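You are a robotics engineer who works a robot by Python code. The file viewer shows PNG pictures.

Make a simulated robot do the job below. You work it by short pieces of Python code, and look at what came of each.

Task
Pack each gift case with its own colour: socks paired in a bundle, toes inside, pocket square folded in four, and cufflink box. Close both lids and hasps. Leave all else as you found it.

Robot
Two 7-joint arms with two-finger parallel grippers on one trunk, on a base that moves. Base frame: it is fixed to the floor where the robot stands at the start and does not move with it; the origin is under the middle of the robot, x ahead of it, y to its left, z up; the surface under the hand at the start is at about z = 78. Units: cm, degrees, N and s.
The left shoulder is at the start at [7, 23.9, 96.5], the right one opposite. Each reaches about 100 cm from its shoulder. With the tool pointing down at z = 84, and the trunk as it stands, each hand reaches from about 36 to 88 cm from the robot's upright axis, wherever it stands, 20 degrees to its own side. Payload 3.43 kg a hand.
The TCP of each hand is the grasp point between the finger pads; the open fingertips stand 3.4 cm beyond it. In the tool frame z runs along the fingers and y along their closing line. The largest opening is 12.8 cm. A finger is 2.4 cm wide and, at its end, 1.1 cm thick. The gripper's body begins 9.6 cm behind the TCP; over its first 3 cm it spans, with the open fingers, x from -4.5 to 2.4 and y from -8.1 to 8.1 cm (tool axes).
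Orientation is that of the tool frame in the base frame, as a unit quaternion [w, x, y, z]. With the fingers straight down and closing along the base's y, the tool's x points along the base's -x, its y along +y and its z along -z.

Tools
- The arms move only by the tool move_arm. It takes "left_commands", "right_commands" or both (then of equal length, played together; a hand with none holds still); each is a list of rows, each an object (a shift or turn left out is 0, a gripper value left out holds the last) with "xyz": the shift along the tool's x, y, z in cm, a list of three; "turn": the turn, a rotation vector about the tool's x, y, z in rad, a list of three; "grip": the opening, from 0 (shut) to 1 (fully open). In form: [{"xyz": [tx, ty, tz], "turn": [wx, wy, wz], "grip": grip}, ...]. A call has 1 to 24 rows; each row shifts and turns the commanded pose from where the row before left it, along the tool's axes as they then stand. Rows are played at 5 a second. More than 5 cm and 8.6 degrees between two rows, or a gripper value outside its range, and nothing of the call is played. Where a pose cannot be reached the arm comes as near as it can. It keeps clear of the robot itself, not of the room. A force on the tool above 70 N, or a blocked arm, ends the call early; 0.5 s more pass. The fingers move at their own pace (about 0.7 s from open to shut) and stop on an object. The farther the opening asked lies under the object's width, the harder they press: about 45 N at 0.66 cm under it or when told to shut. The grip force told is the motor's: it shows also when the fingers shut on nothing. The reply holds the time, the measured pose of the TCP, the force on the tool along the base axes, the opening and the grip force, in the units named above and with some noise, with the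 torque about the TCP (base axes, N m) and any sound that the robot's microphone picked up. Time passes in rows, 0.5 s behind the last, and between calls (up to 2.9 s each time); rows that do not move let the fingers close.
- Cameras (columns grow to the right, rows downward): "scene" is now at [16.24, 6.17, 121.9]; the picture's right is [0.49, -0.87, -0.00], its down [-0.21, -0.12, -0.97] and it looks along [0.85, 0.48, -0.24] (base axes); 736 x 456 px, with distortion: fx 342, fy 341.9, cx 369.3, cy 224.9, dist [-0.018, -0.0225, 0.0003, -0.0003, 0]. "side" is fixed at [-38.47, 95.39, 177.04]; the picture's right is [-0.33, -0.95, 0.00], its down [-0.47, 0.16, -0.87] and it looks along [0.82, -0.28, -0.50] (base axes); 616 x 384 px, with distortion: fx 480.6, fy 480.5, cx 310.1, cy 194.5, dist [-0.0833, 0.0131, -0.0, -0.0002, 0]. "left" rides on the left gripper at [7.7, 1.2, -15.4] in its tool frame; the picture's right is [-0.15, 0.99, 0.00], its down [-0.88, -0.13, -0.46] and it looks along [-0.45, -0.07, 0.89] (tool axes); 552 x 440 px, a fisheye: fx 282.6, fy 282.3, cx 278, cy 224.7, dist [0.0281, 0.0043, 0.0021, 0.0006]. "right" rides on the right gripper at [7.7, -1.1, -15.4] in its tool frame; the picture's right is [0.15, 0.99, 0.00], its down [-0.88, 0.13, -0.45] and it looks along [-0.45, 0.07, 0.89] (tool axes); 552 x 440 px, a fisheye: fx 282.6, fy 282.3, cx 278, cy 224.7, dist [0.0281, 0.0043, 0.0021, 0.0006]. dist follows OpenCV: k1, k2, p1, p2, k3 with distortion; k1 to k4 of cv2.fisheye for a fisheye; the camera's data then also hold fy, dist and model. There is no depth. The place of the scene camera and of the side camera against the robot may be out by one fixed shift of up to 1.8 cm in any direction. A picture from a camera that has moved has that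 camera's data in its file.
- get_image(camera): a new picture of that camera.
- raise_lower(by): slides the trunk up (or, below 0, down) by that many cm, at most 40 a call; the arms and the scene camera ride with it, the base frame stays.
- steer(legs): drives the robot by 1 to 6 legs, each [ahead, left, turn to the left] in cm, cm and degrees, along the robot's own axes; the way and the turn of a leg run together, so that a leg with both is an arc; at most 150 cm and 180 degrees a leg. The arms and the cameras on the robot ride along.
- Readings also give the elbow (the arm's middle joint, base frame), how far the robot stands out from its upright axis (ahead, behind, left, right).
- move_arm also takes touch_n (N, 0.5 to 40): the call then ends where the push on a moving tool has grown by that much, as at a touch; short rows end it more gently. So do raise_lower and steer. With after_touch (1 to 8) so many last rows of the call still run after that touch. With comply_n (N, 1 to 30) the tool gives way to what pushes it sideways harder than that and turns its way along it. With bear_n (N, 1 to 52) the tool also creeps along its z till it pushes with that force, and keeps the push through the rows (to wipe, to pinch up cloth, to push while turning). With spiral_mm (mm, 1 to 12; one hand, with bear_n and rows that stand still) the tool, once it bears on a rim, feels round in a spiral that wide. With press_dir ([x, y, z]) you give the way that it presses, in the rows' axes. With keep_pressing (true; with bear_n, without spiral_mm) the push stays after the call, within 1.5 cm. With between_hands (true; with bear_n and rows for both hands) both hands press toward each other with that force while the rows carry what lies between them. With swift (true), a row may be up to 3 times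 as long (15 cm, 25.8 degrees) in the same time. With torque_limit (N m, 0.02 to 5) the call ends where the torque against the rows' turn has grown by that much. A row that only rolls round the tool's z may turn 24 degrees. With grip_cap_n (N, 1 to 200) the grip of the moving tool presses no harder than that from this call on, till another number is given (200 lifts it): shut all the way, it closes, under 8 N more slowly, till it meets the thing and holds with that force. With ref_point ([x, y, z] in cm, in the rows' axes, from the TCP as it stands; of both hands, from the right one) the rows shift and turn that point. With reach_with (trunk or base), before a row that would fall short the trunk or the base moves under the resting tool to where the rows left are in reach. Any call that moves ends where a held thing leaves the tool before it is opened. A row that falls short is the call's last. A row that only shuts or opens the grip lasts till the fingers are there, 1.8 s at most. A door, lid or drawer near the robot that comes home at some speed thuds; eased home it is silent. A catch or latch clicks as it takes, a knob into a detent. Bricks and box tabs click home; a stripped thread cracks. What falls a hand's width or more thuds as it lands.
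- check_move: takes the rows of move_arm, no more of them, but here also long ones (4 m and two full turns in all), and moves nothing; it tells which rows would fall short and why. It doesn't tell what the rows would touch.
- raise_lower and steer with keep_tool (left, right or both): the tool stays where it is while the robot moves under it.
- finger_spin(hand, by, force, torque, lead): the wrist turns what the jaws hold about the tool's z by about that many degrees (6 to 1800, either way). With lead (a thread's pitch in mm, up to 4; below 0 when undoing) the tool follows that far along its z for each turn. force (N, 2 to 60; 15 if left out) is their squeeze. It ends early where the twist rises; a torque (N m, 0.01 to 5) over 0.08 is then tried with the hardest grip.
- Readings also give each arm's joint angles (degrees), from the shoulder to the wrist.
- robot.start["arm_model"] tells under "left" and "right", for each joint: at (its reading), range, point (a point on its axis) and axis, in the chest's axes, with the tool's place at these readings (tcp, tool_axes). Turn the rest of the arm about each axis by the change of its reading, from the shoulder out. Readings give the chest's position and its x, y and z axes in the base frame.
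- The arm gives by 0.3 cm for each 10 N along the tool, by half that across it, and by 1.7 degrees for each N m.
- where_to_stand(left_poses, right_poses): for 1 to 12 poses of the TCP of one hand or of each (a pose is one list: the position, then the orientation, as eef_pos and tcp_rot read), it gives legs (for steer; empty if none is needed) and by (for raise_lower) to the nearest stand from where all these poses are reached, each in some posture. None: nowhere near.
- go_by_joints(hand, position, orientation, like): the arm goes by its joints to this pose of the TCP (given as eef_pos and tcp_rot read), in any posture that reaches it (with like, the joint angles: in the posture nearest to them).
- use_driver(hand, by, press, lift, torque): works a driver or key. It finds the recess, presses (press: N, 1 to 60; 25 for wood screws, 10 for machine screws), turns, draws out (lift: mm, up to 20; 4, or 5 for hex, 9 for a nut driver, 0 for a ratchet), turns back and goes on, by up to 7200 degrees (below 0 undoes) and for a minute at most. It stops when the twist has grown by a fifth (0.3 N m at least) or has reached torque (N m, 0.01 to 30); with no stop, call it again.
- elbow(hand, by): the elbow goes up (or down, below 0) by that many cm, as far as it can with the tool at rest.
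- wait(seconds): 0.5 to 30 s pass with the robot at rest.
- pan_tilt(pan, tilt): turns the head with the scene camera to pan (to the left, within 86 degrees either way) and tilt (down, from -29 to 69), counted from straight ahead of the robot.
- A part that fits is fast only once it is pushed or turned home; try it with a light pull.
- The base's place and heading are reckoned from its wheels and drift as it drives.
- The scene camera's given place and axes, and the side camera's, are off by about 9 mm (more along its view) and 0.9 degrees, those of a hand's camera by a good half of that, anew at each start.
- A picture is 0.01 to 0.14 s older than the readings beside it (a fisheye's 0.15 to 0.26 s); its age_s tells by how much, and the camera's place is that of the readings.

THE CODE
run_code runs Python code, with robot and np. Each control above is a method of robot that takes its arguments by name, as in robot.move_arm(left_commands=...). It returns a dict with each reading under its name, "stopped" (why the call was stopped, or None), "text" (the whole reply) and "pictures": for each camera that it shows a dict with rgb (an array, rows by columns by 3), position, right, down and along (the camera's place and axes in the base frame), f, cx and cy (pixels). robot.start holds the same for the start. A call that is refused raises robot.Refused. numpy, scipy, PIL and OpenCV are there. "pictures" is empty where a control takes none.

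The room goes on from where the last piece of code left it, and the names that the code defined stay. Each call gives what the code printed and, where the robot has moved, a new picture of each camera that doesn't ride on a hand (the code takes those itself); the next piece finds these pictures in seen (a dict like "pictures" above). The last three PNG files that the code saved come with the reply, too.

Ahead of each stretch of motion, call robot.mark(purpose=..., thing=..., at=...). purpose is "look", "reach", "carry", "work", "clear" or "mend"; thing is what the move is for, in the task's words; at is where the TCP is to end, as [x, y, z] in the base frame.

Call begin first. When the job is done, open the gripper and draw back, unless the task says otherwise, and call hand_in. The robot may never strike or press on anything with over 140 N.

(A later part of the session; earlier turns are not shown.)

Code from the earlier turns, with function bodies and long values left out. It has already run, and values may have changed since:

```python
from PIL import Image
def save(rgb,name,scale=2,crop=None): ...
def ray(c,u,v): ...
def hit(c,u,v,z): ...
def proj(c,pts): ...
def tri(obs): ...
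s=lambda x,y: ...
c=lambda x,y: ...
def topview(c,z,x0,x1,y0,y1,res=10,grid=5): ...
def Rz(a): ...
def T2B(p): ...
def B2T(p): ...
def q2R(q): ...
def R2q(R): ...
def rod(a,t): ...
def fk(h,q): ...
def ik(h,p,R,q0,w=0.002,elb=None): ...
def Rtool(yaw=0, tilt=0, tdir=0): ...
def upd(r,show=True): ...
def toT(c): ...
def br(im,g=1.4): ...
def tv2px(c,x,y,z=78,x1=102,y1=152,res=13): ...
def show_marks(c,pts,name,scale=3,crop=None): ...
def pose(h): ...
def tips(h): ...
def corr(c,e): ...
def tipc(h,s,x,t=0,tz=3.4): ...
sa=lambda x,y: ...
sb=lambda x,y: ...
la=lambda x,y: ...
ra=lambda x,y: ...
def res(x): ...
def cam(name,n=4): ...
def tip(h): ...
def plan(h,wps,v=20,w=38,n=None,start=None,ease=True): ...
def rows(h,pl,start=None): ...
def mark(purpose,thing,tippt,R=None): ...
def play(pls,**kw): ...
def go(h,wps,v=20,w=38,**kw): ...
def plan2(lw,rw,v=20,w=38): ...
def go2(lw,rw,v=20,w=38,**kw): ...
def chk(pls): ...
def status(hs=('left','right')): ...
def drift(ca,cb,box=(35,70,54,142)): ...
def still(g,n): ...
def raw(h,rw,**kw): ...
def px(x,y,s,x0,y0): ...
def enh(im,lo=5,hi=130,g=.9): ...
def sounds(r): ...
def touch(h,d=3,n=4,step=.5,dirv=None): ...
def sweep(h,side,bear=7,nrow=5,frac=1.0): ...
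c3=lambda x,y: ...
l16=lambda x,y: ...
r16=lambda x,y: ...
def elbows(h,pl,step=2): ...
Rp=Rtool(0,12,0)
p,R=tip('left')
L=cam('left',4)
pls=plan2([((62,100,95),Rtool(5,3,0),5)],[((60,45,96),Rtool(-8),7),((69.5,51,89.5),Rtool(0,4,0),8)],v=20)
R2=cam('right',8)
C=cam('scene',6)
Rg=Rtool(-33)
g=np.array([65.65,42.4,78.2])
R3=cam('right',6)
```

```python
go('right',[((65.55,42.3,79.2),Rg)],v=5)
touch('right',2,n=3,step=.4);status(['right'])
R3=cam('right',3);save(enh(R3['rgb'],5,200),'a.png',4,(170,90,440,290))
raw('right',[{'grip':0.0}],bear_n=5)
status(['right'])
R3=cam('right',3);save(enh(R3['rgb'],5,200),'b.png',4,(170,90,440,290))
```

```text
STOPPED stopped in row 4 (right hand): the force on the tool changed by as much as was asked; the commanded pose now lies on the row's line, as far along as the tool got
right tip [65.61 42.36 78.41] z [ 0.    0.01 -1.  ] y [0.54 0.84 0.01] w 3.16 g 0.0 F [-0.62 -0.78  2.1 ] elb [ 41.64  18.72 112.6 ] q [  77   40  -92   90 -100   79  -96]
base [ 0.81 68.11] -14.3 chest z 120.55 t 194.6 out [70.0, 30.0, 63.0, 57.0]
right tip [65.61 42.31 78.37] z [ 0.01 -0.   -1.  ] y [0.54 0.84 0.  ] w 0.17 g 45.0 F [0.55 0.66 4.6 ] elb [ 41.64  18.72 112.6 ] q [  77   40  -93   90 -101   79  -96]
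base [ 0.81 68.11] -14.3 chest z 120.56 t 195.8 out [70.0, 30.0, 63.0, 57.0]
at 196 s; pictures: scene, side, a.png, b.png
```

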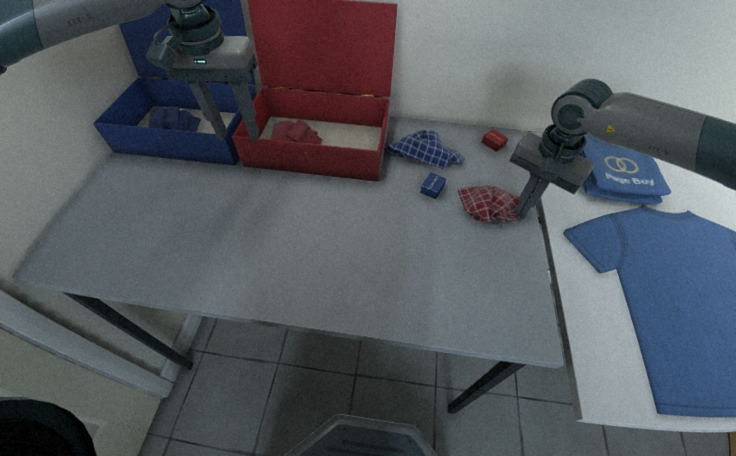

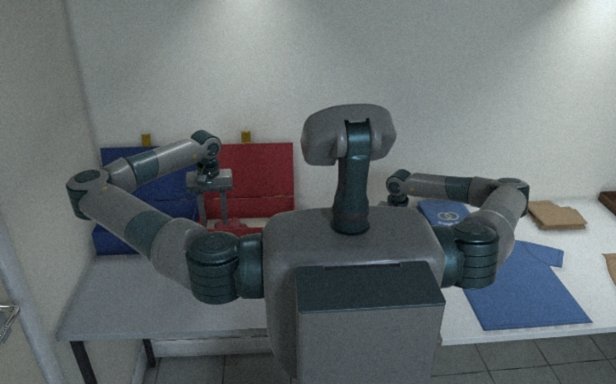

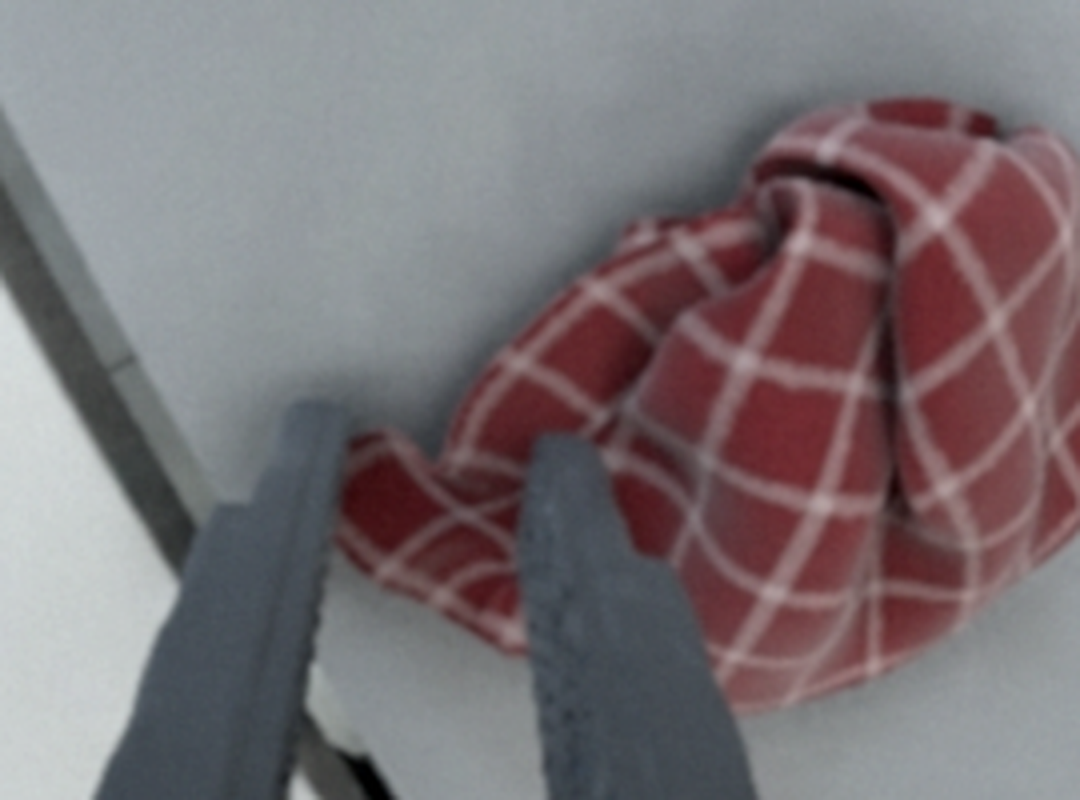

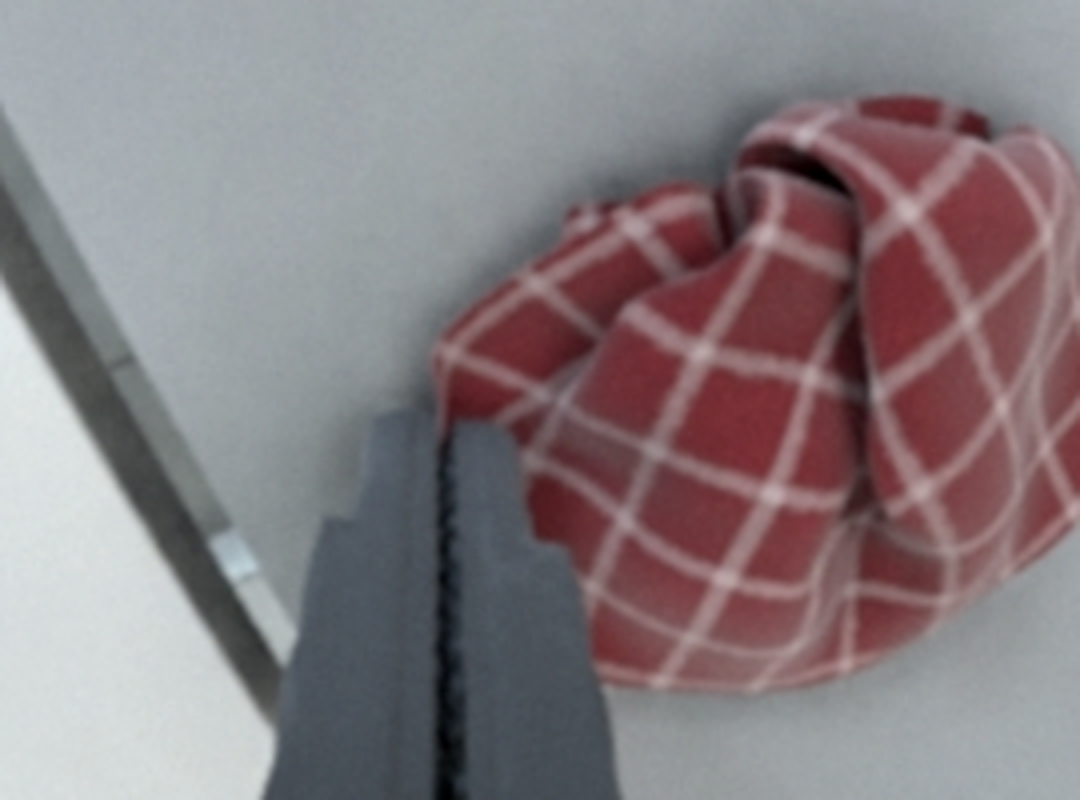

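```python
mark('carry','red pocket square',(52,62,114))
pl=plan('right',[((64.5,44,88),Rtool(-28)),((60,49,104),Rtool(-5)),((55,57,113),Rtool(15)),((52,62,114),Rtool(25))],v=16)
chk({'right':pl});play({'right':pl});status(['right'])
```

```text
CHECK every row is in reach
right tip [ 52.22  62.08 113.84] z [-0.  0. -1.] y [-0.42  0.91  0.  ] w 0.17 g 44.9 F [-0.39  0.72 -0.9 ] elb [ 46.18  29.5  133.2 ] q [ 107   24  -80  106  -70  102 -119]
base [ 0.81 68.11] -14.3 chest z 120.57 t 199.6 out [66.0, 30.0, 63.0, 45.0]
at 200 s; pictures: scene, side
```

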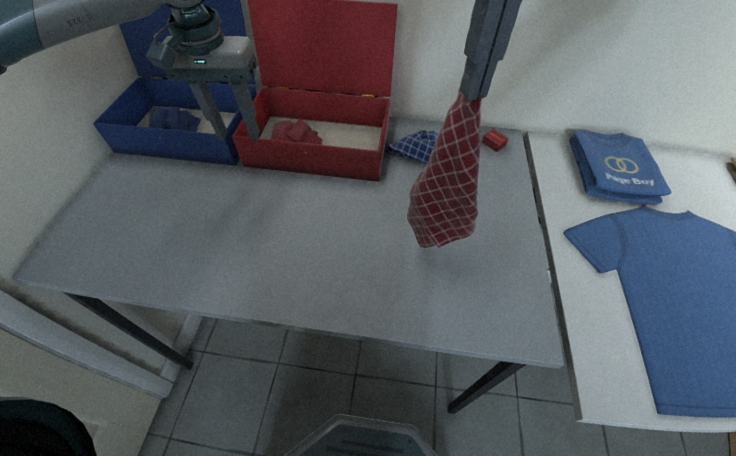

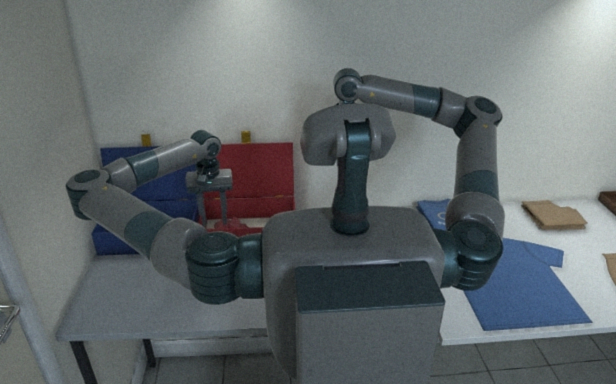

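```python
C=cam('scene',3);L=cam('left',3);R_=cam('right',3)
save(np.hstack([enh(L['rgb'],5,190),enh(R_['rgb'],5,200)]),'a.png',1.6)
save(enh(C['rgb'],5,160),'b.png',4,(300,30,560,300))
```

```text
at 202 s; pictures: a.png, b.png
```

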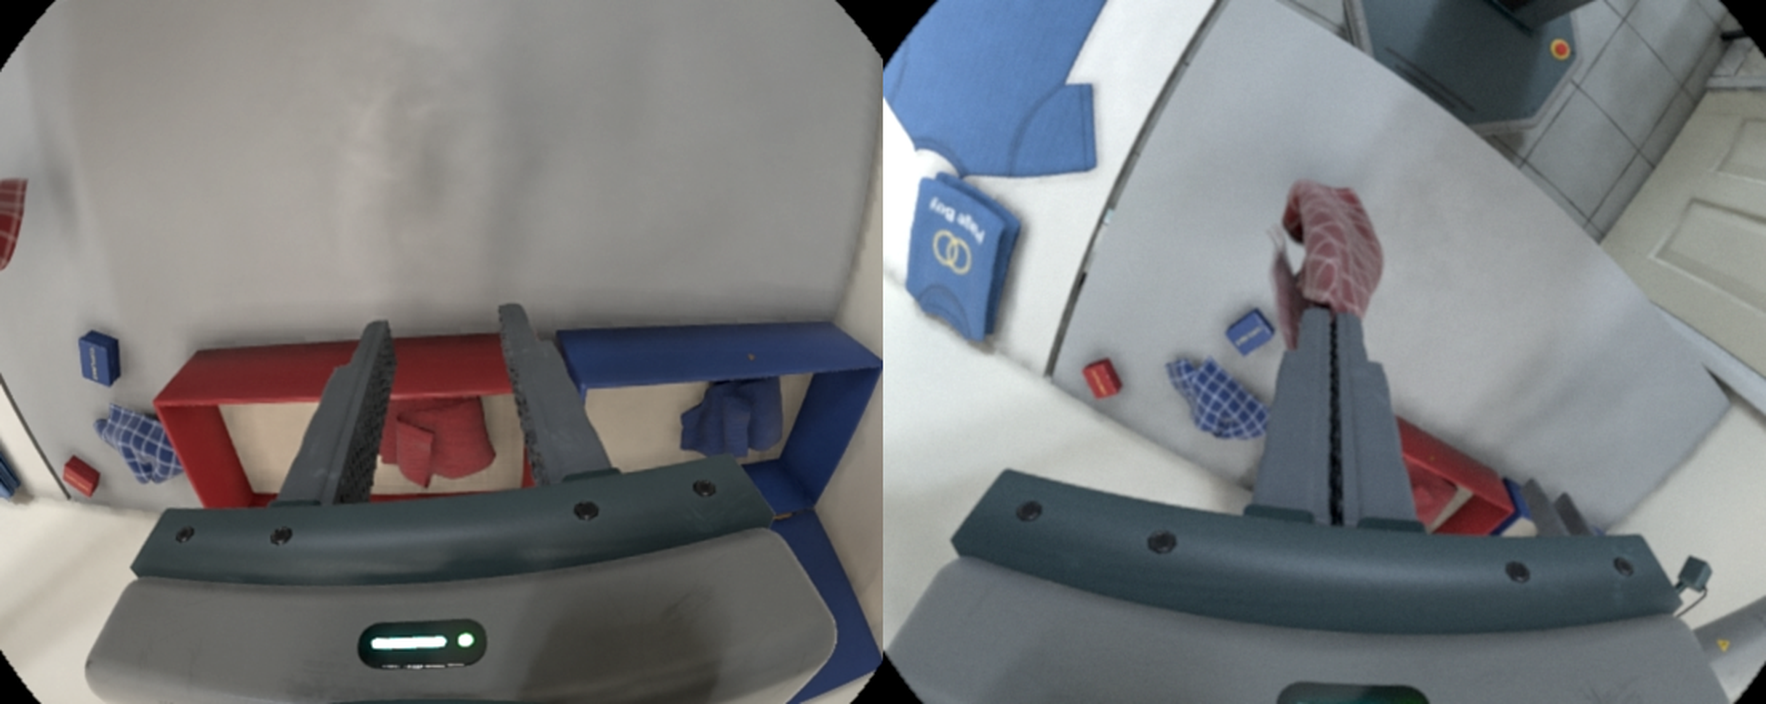

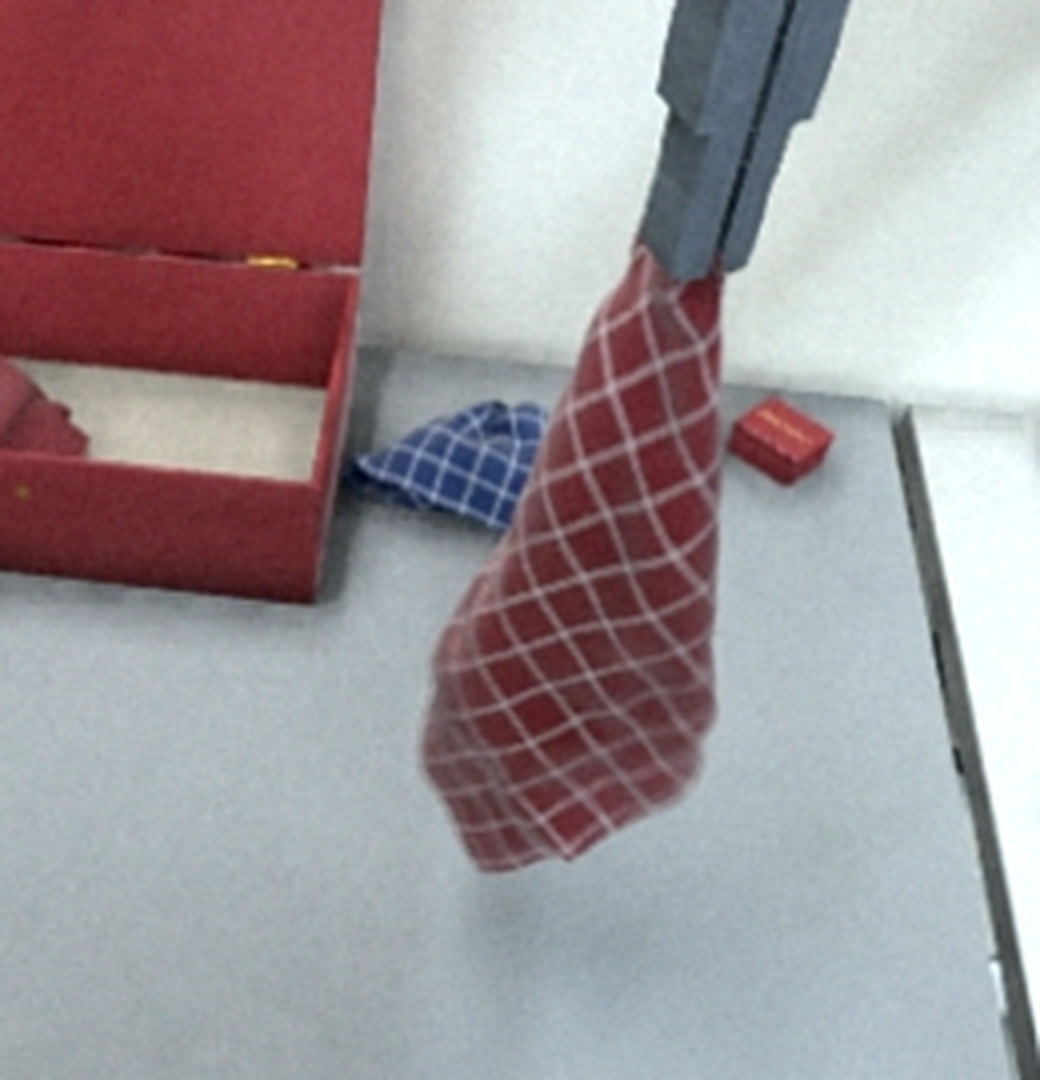

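```python
C=cam('scene',6);R_=cam('right',6)
save(enh(R_['rgb'],20,200),'a.png',9,(220,95,340,225))
save(enh(C['rgb'],5,140),'b.png',7,(390,80,500,260))
```

```text
at 204 s; pictures: a.png, b.png
```

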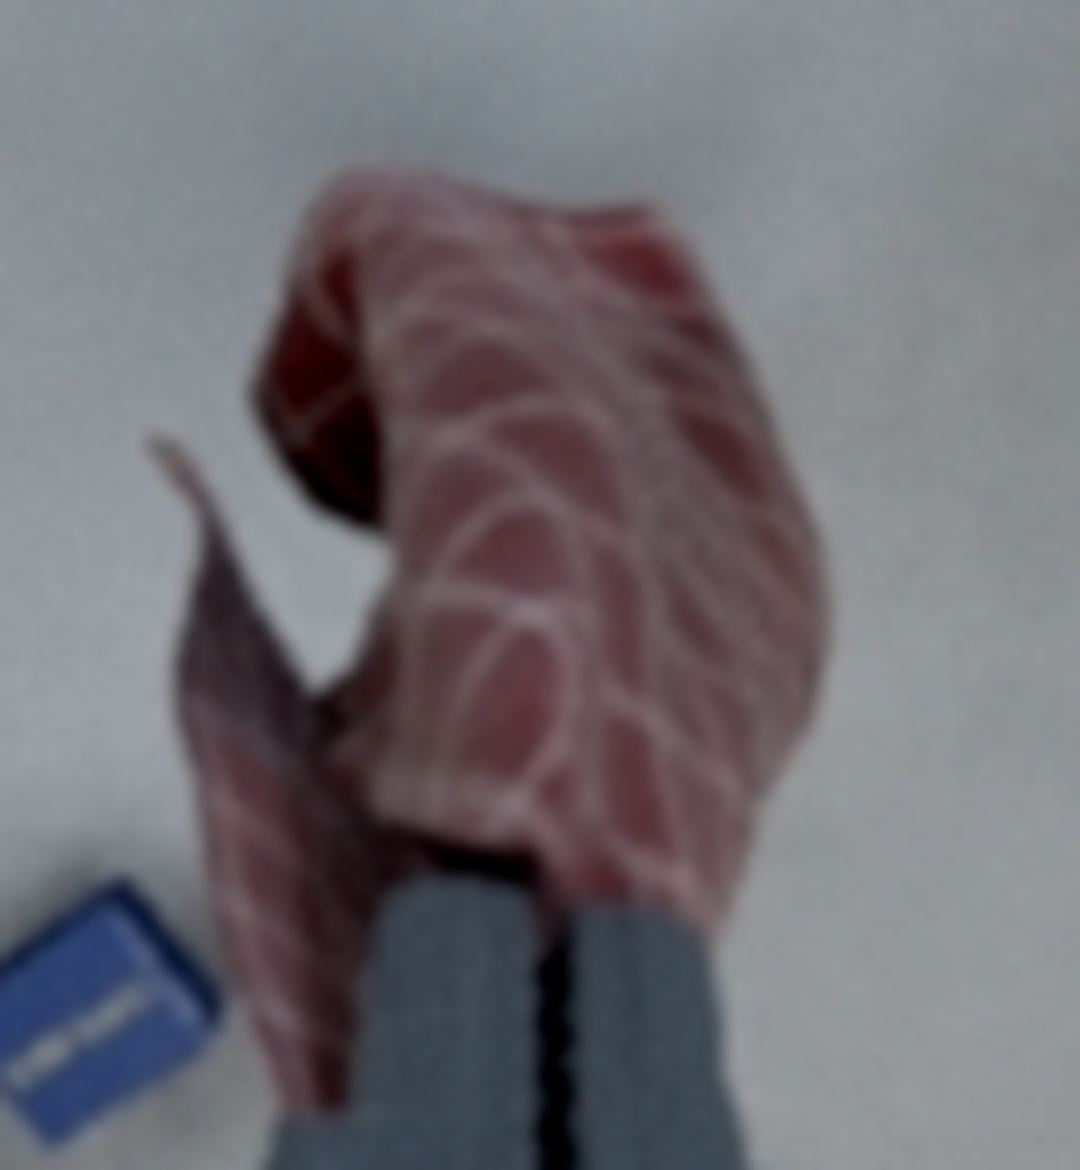

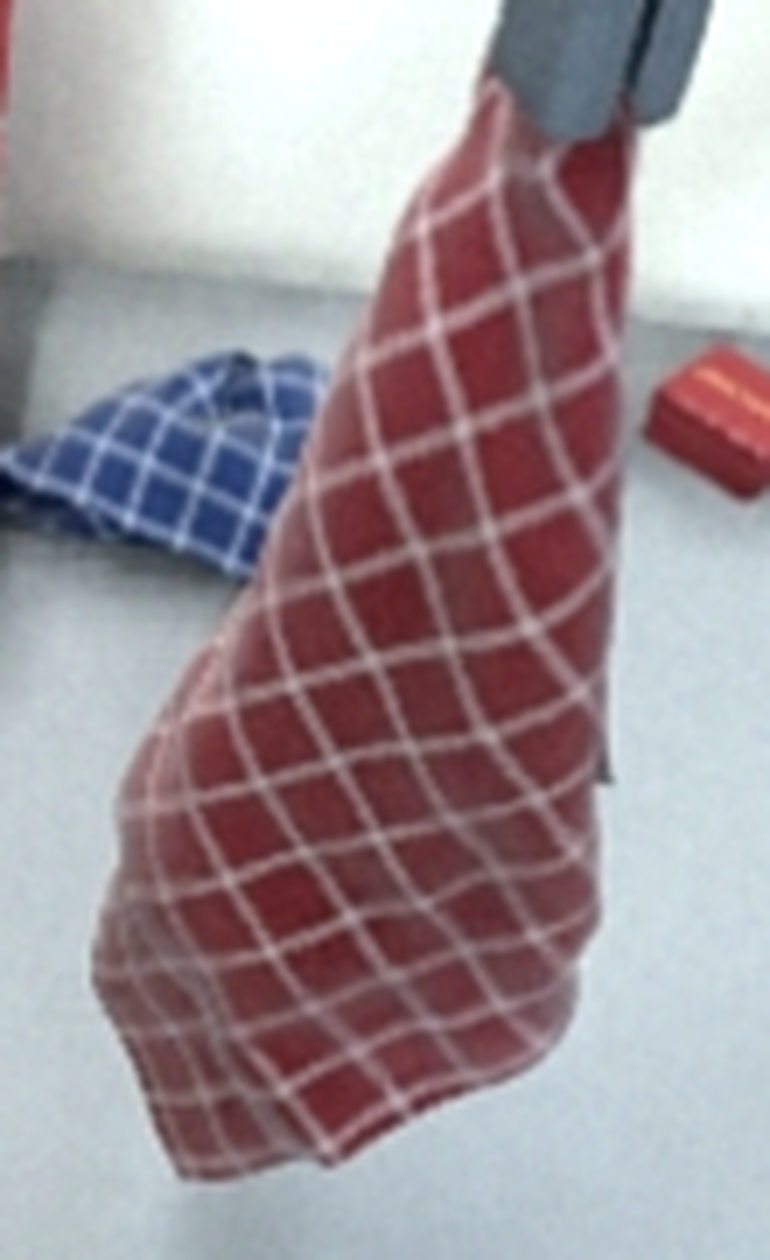

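```python
rr=lambda x,y:(R_,*px(x,y,9,220,95)); cc=lambda x,y:(C,*px(x,y,7,390,80))
print('corner',*tri([rr(152,437),cc(612,782)]))
print('bottom1',*tri([rr(645,208),cc(330,1163)]),*tri([rr(645,208),cc(185,1178)]))
print('b2',*tri([rr(350,172),cc(560,1040)]))
print('left',*tri([rr(828,600),cc(95,975)]))
print(tip('right')[0],R_['position'])
for n,(x,y) in {'flap a':(180,690),'flap b':(290,1100),'flap c':(315,700),'in':(255,395),'in2':(385,530)}.items():
    print(n,[tuple(np.round(hit(*rr(x,y),z)[:2],1).tolist()) for z in(88,92,96,100,105,110)])
```

```text
corner [53.92 56.82 95.84] [0.04040038594773967, 0.04040038594772938]
bottom1 [47.82 61.68 87.9 ] [0.12163045962931526, 0.1216304596293075] [48.38 63.42 84.83] [1.6474758872180726, 1.6474758872180497]
b2 [49.61 57.11 91.6 ] [0.010859614099313826, 0.010859614099319109]
left [51.58 67.87 89.31] [0.08282521108878259, 0.08282521108880062]
[ 52.22  62.08 113.84] [ 45.66  57.76 131.92]
flap a [(59.4, 59.3), (58.2, 59.2), (56.9, 59.1), (55.7, 58.9), (54.1, 58.7), (52.5, 58.5)]
flap b [(65.3, 65.2), (63.5, 64.5), (61.7, 63.8), (59.9, 63.2), (57.7, 62.3), (55.5, 61.5)]
flap c [(58.3, 61.5), (57.1, 61.2), (56.0, 60.8), (54.8, 60.5), (53.4, 60.0), (52.0, 59.6)]
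in [(54.1, 57.7), (53.3, 57.7), (52.6, 57.7), (51.8, 57.7), (50.8, 57.7), (49.9, 57.7)]
in2 [(54.9, 60.9), (54.1, 60.6), (53.3, 60.3), (52.4, 60.0), (51.4, 59.7), (50.3, 59.3)]
at 204 s; pictures: none, as the robot has not moved
```

```python
RL=Rtool(115,60,-65);print(RL)
pls=plan2([((55,85,98),Rtool(60,30,-65),3.5),((50.5,69,100.2),RL,3.2)],[((59,63,114),Rtool(-75))],v=16,w=30)
print(len(pls['left']));print(elbows('left',pls['left'],4));r=chk(pls)
if 'every row' in r['text']:
    mark('reach','red pocket square corner',(54,61.5,95.5),RL)
    play(pls);status()
```

```text
[[ 0.21 -0.91  0.37]
 [-0.45 -0.42 -0.78]
 [ 0.87 -0.   -0.5 ]]
22
[[  36.  124.  121.    0.   90.   52.  -88.  103.  -90.   89. -122.]
 [  35.  125.  120.    0.   88.   55.  -85.  110.  -85.   81.  -97.]
 [  33.  126.  119.    0.   86.   58.  -82.  120.  -87.   70.  -69.]
 [  33.  127.  118.    0.   81.   58.  -80.  127.  -91.   59.  -41.]
 [  33.  126.  114.    0.   74.   56.  -76.  133. -101.   48.  -13.]
 [  34.  123.  107.    0.   59.   50.  -66.  139. -123.   48.   21.]
 [  34.  122.  106.    0.   58.   49.  -65.  140. -126.   48.   25.]]
CHECK every row is in reach
left tip [ 50.5   69.02 100.22] z [ 0.36 -0.78 -0.5 ] y [-0.91 -0.42  0.  ] w 3.13 g 0.1 F [ 1.6   3.41 -1.1 ] elb [ 34.42 122.93 108.1 ] q [  63   50  -71  140 -128   46   28]
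right tip [ 59.03  63.05 114.02] z [-0. -0. -1.] y [ 0.97  0.26 -0.  ] w 0.17 g 45.0 F [ 0.22 -0.46  0.3 ] elb [ 45.41  32.09 137.7 ] q [115  21 -94  93 -67  94 -33]
base [ 0.81 68.11] -14.3 chest z 120.61 t 209.0 out [65.0, 30.0, 63.0, 43.0]
at 209 s; pictures: scene, side
```

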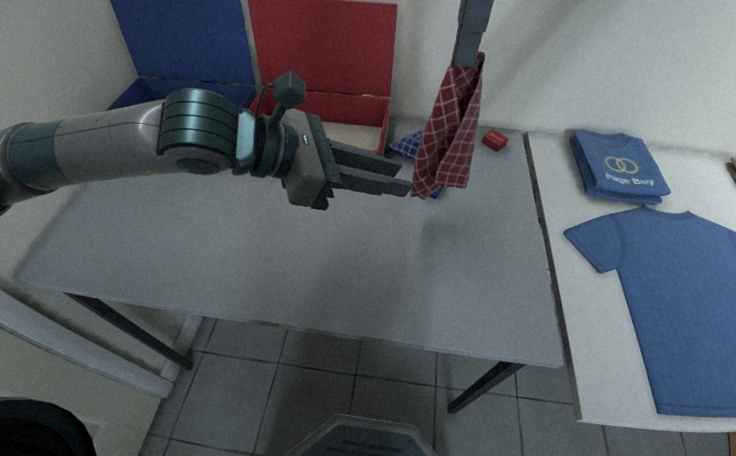

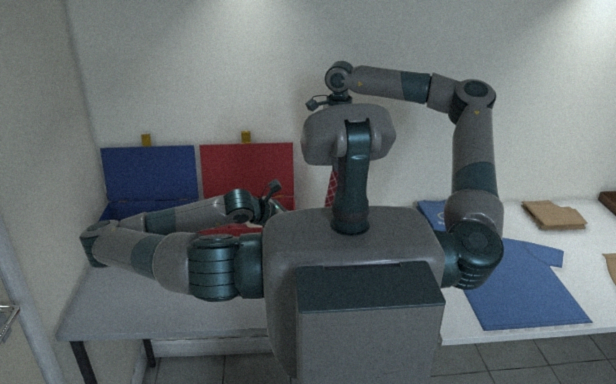

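```python
C=cam('scene',3);L=cam('left',3);R_=cam('right',3)
save(enh(L['rgb'],5,190),'a.png',4,(130,60,430,330))
save(enh(C['rgb'],5,160),'b.png',5,(320,50,540,260))
save(enh(R_['rgb'],20,200),'c.png',7,(200,70,360,230))
```

```text
at 209 s; pictures: a.png, b.png, c.png
```

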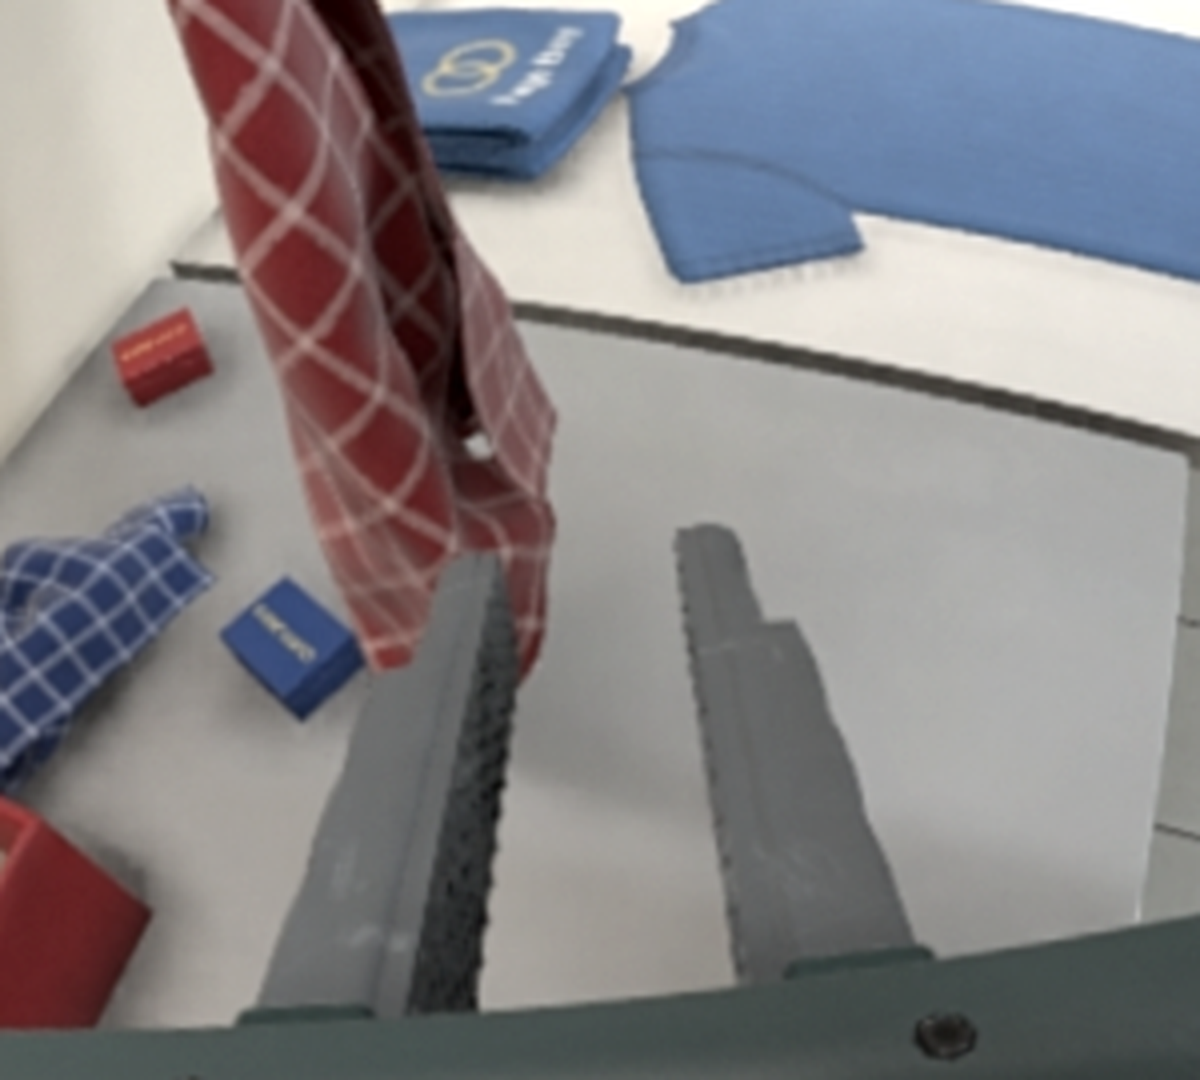

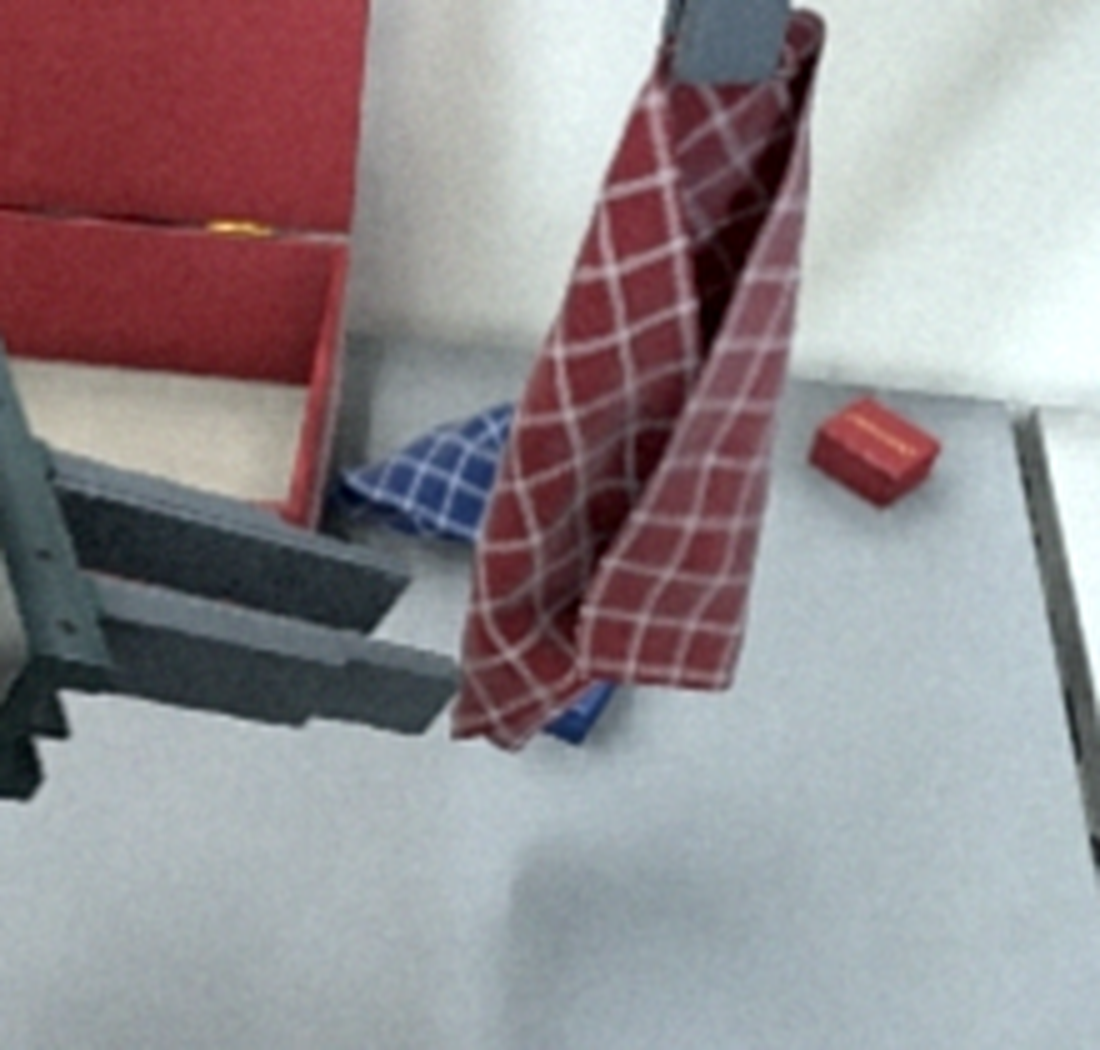

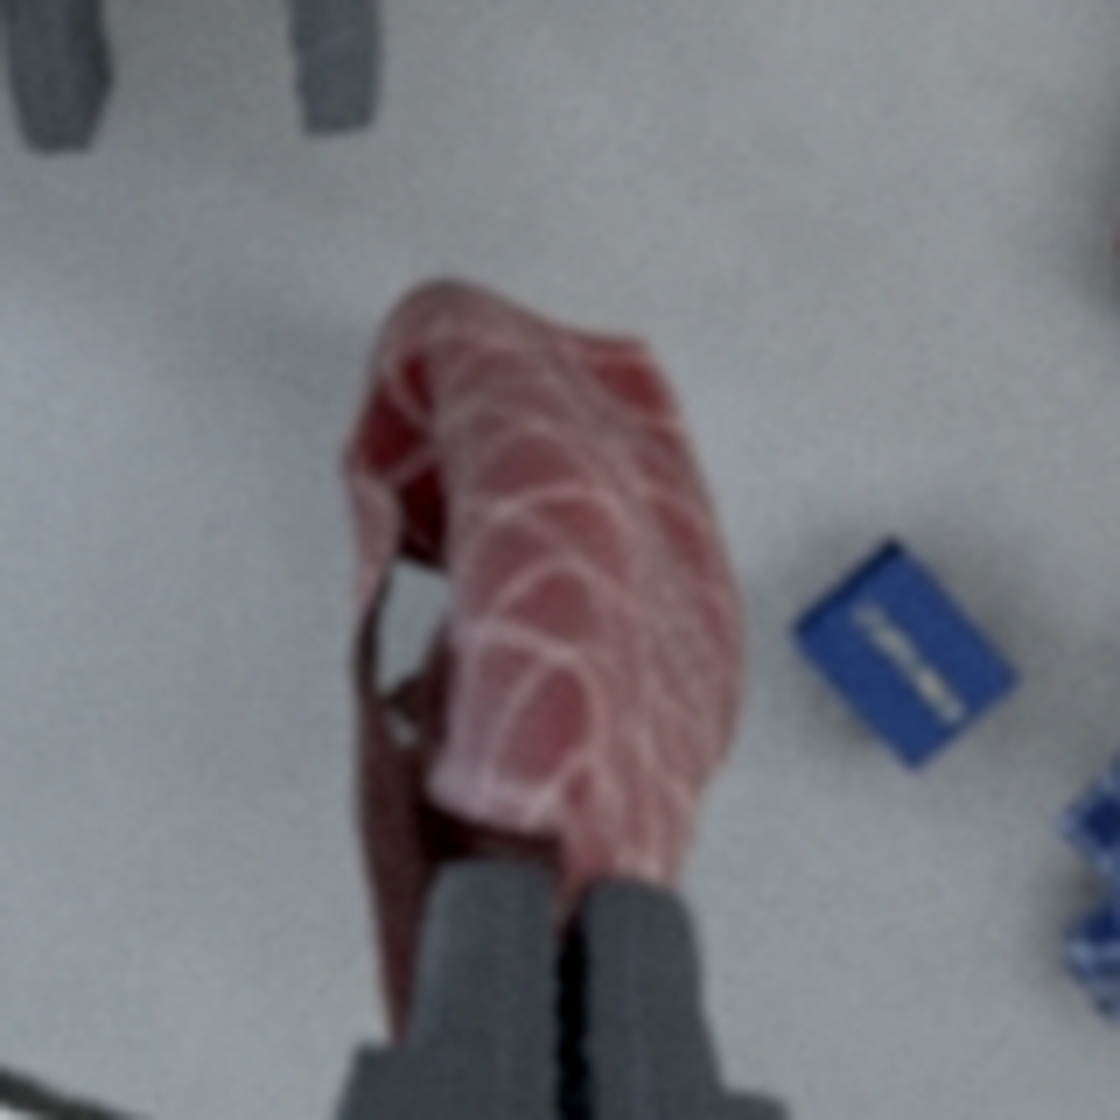

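```python
C=cam('scene',6);L=cam('left',6);R_=cam('right',6)
save(enh(L['rgb'],5,190),'a.png',12,(200,100,300,210))
save(enh(C['rgb'],5,140),'b.png',12,(400,130,490,210))
save(enh(R_['rgb'],20,200),'c.png',12,(235,100,315,200))
ll=lambda x,y:(L,*px(x,y,4,130,60));cc=lambda x,y:(C,*px(x,y,5,320,50));rr=lambda x,y:(R_,*px(x,y,7,200,70))
print('corner',*tri([ll(543,503),cc(580,682),rr(350,468)]))
print('flap right end',*tri([ll(556,412),cc(730,688)]))
```

```text
corner [54.7  63.42 95.24] [0.0986416858447308, 0.06322626608890555, 0.06065568523257658]
flap right end [57.15 57.98 92.94] [0.1845538568428174, 0.1845538568428195]
at 209 s; pictures: a.png, b.png, c.png
```

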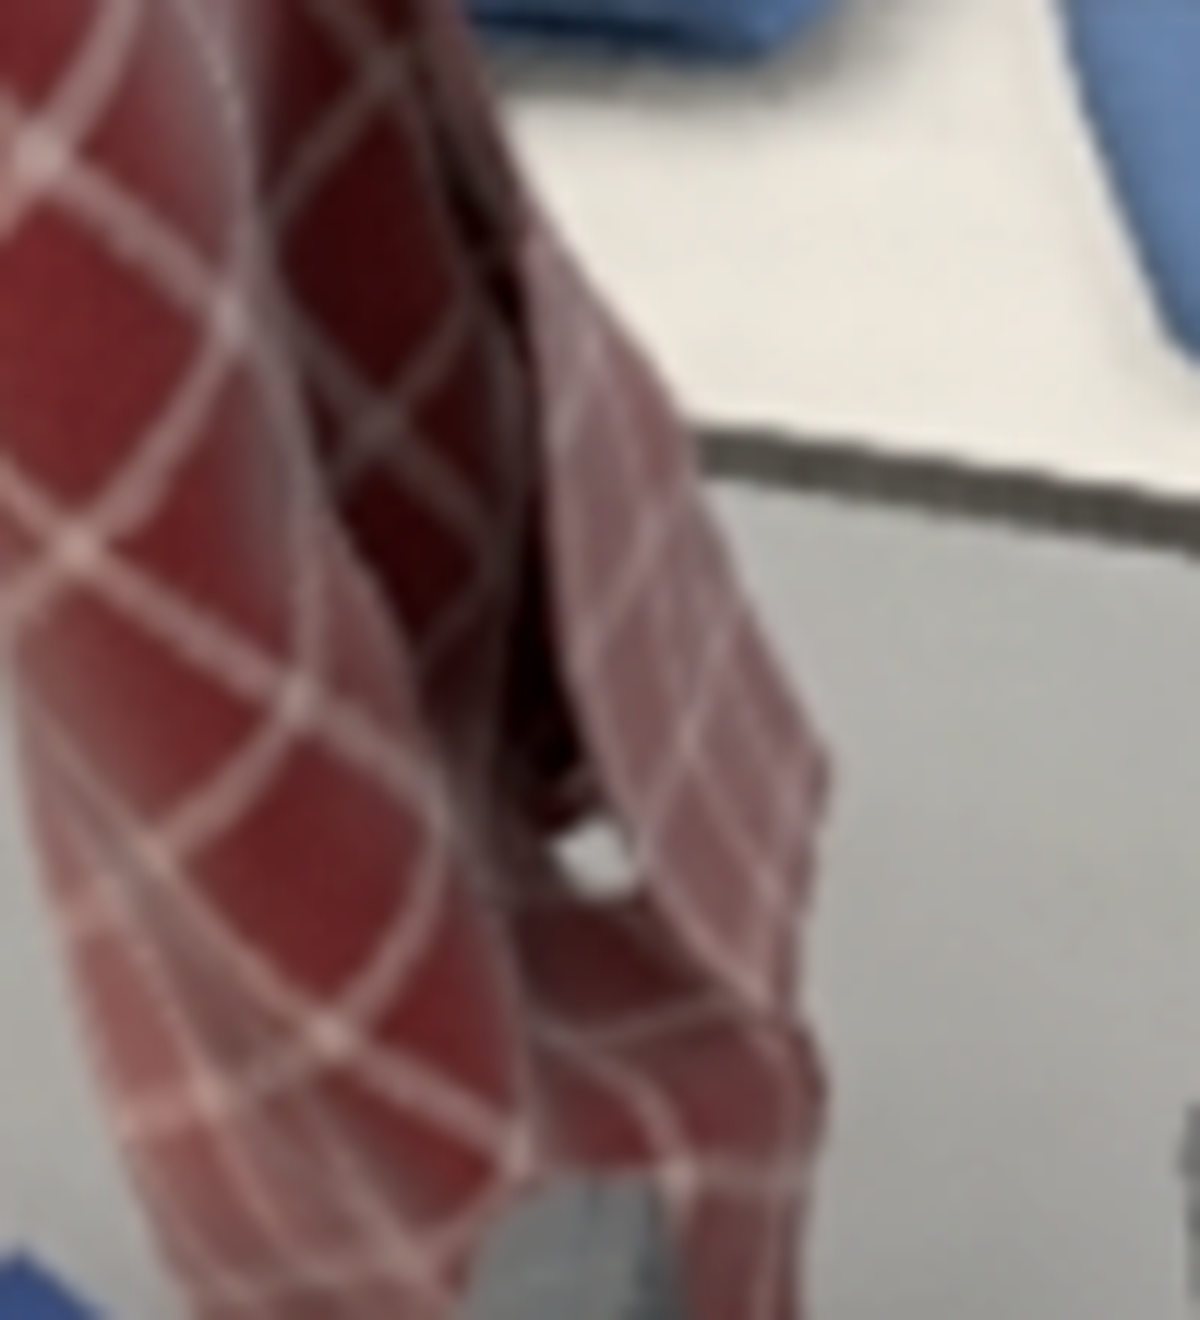

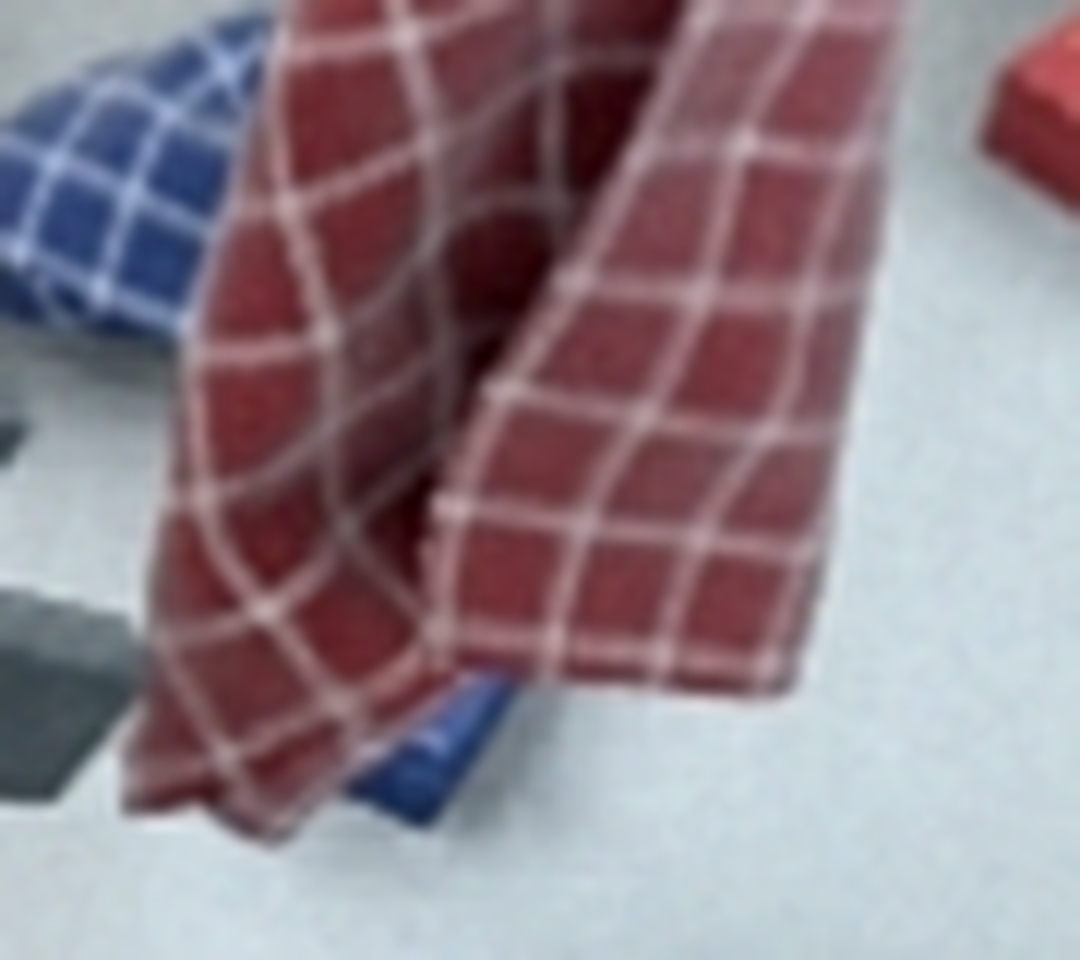

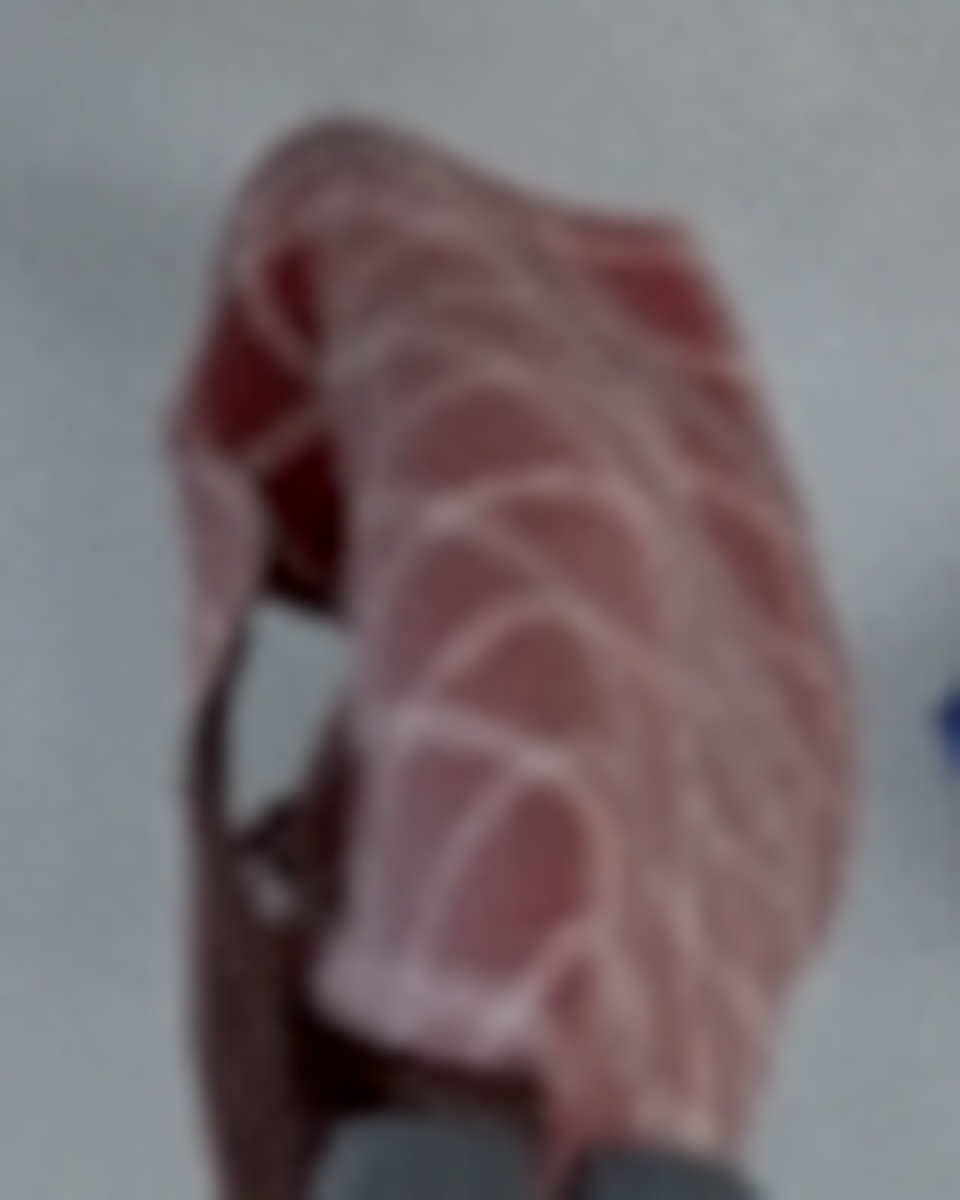

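```python
ll=lambda x,y:(L,*px(x,y,12,200,100));cc=lambda x,y:(C,*px(x,y,12,400,130))
pL,RLc=tip('left')
for n,a,b in [('00',(768,1005),(438,632)),('01',(645,855),(455,507)),('02',(588,660),(503,392)),('03',(562,435),(577,283)),('11',(690,745),(583,522)),('10',(778,905),(555,640)),('12',(655,520),(648,415))]:
    p,e=tri([ll(*a),cc(*b)]);print(n,p,np.round(e[0],2),'tool',RLc.T@(p-pL))
cands=[(345,535),(265,610),(345,710),(235,765),(205,495),(330,425),(325,335),(165,635),(420,630),(435,235),(445,340),(285,210),(430,140),(195,355)]
for a in [(678,1172),(785,1172),(518,1152),(330,1035),(440,805),(298,698),(560,1040),(228,315)]:
    out=[]
    for b in cands:
        p,e=tri([ll(*a),cc(*b)])
        if e[0]<.13: out.append((b,np.round(p,1).tolist(),np.round(RLc.T@(p-pL),1).tolist(),round(e[0],2)))
    print(a,out)
```

```text
00 [54.97 63.45 95.68] 0.09 tool [-0.42 -1.71  8.28]
01 [55.75 63.49 97.34] 0.04 tool [ 1.16 -2.43  7.69]
02 [55.98 63.2  99.26] 0.04 tool [ 3.   -2.51  7.04]
03 [ 56.09  62.6  101.11] 0.06 tool [ 4.89 -2.35  6.61]
11 [56.26 61.69 96.8 ] 0.07 tool [ 1.62 -2.14  9.57]
10 [55.74 61.74 94.96] 0.12 tool [-0.1  -1.69 10.26]
12 [56.34 61.2  98.89] 0.02 tool [ 3.67 -2.    8.92]
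(678, 1172) [((265, 610), [54.6, 65.8, 96.2], [-1.1, -2.4, 6.0], 0.02)]
(785, 1172) [((345, 710), [54.5, 64.5, 94.6], [-1.9, -1.7, 7.9], 0.04)]
(518, 1152) [((205, 495), [55.3, 66.8, 97.6], [-0.3, -3.4, 4.8], 0.0), ((420, 630), [58.4, 63.2, 92.2], [-2.6, -4.7, 11.5], 0.08)]
(330, 1035) [((330, 425), [58.3, 65.1, 96.2], [-0.0, -5.4, 7.9], 0.06), ((195, 355), [56.3, 67.2, 99.1], [1.1, -4.5, 4.1], 0.0)]
(440, 805) [((325, 335), [55.9, 65.6, 100.0], [2.5, -3.4, 4.7], 0.01)]
(298, 698) [((285, 210), [56.1, 66.4, 101.8], [3.8, -4.0, 3.3], 0.0)]
(560, 1040) [((345, 535), [56.2, 64.8, 96.3], [-0.3, -3.3, 7.4], 0.01)]
(228, 315) []
at 209 s; pictures: none, as the robot has not moved
```

```python
R1_=RLc@rod(np.array([1.,0,0]),np.radians(19))
gt=pL+RLc@np.array([0.95,-2.0,10.1]);print(gt)
pl=plan('left',[(gt-R1_[:,2]*6,R1_,3.2),(gt-R1_[:,2]*2.6,R1_,3.2)],v=6,w=20)
r=chk({'left':pl})
if 'every row' in r['text']:
    mark('reach','red pocket square corner',gt,R1_)
    play({'left':pl});status(['left'])
    C=cam('scene',3);L=cam('left',3);R_=cam('right',3)
    save(enh(L['rgb'],5,190),'a.png',7,(190,110,360,270))
    save(enh(C['rgb'],5,140),'b.png',10,(385,125,495,215))
    save(enh(R_['rgb'],20,200),'c.png',9,(210,80,330,200))
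```

```text
[56.19 61.52 95.95]
CHECK left hand would fall short: row 4, 5 (row 4: joint 4 at its end (1 is at the shoulder); short by 0.7 cm and 3.0 degrees; another posture of the arm reaches the last pose; with reach_with the robot looks for a place from which the rows are in reach)
at 209 s; pictures: scene, side
```

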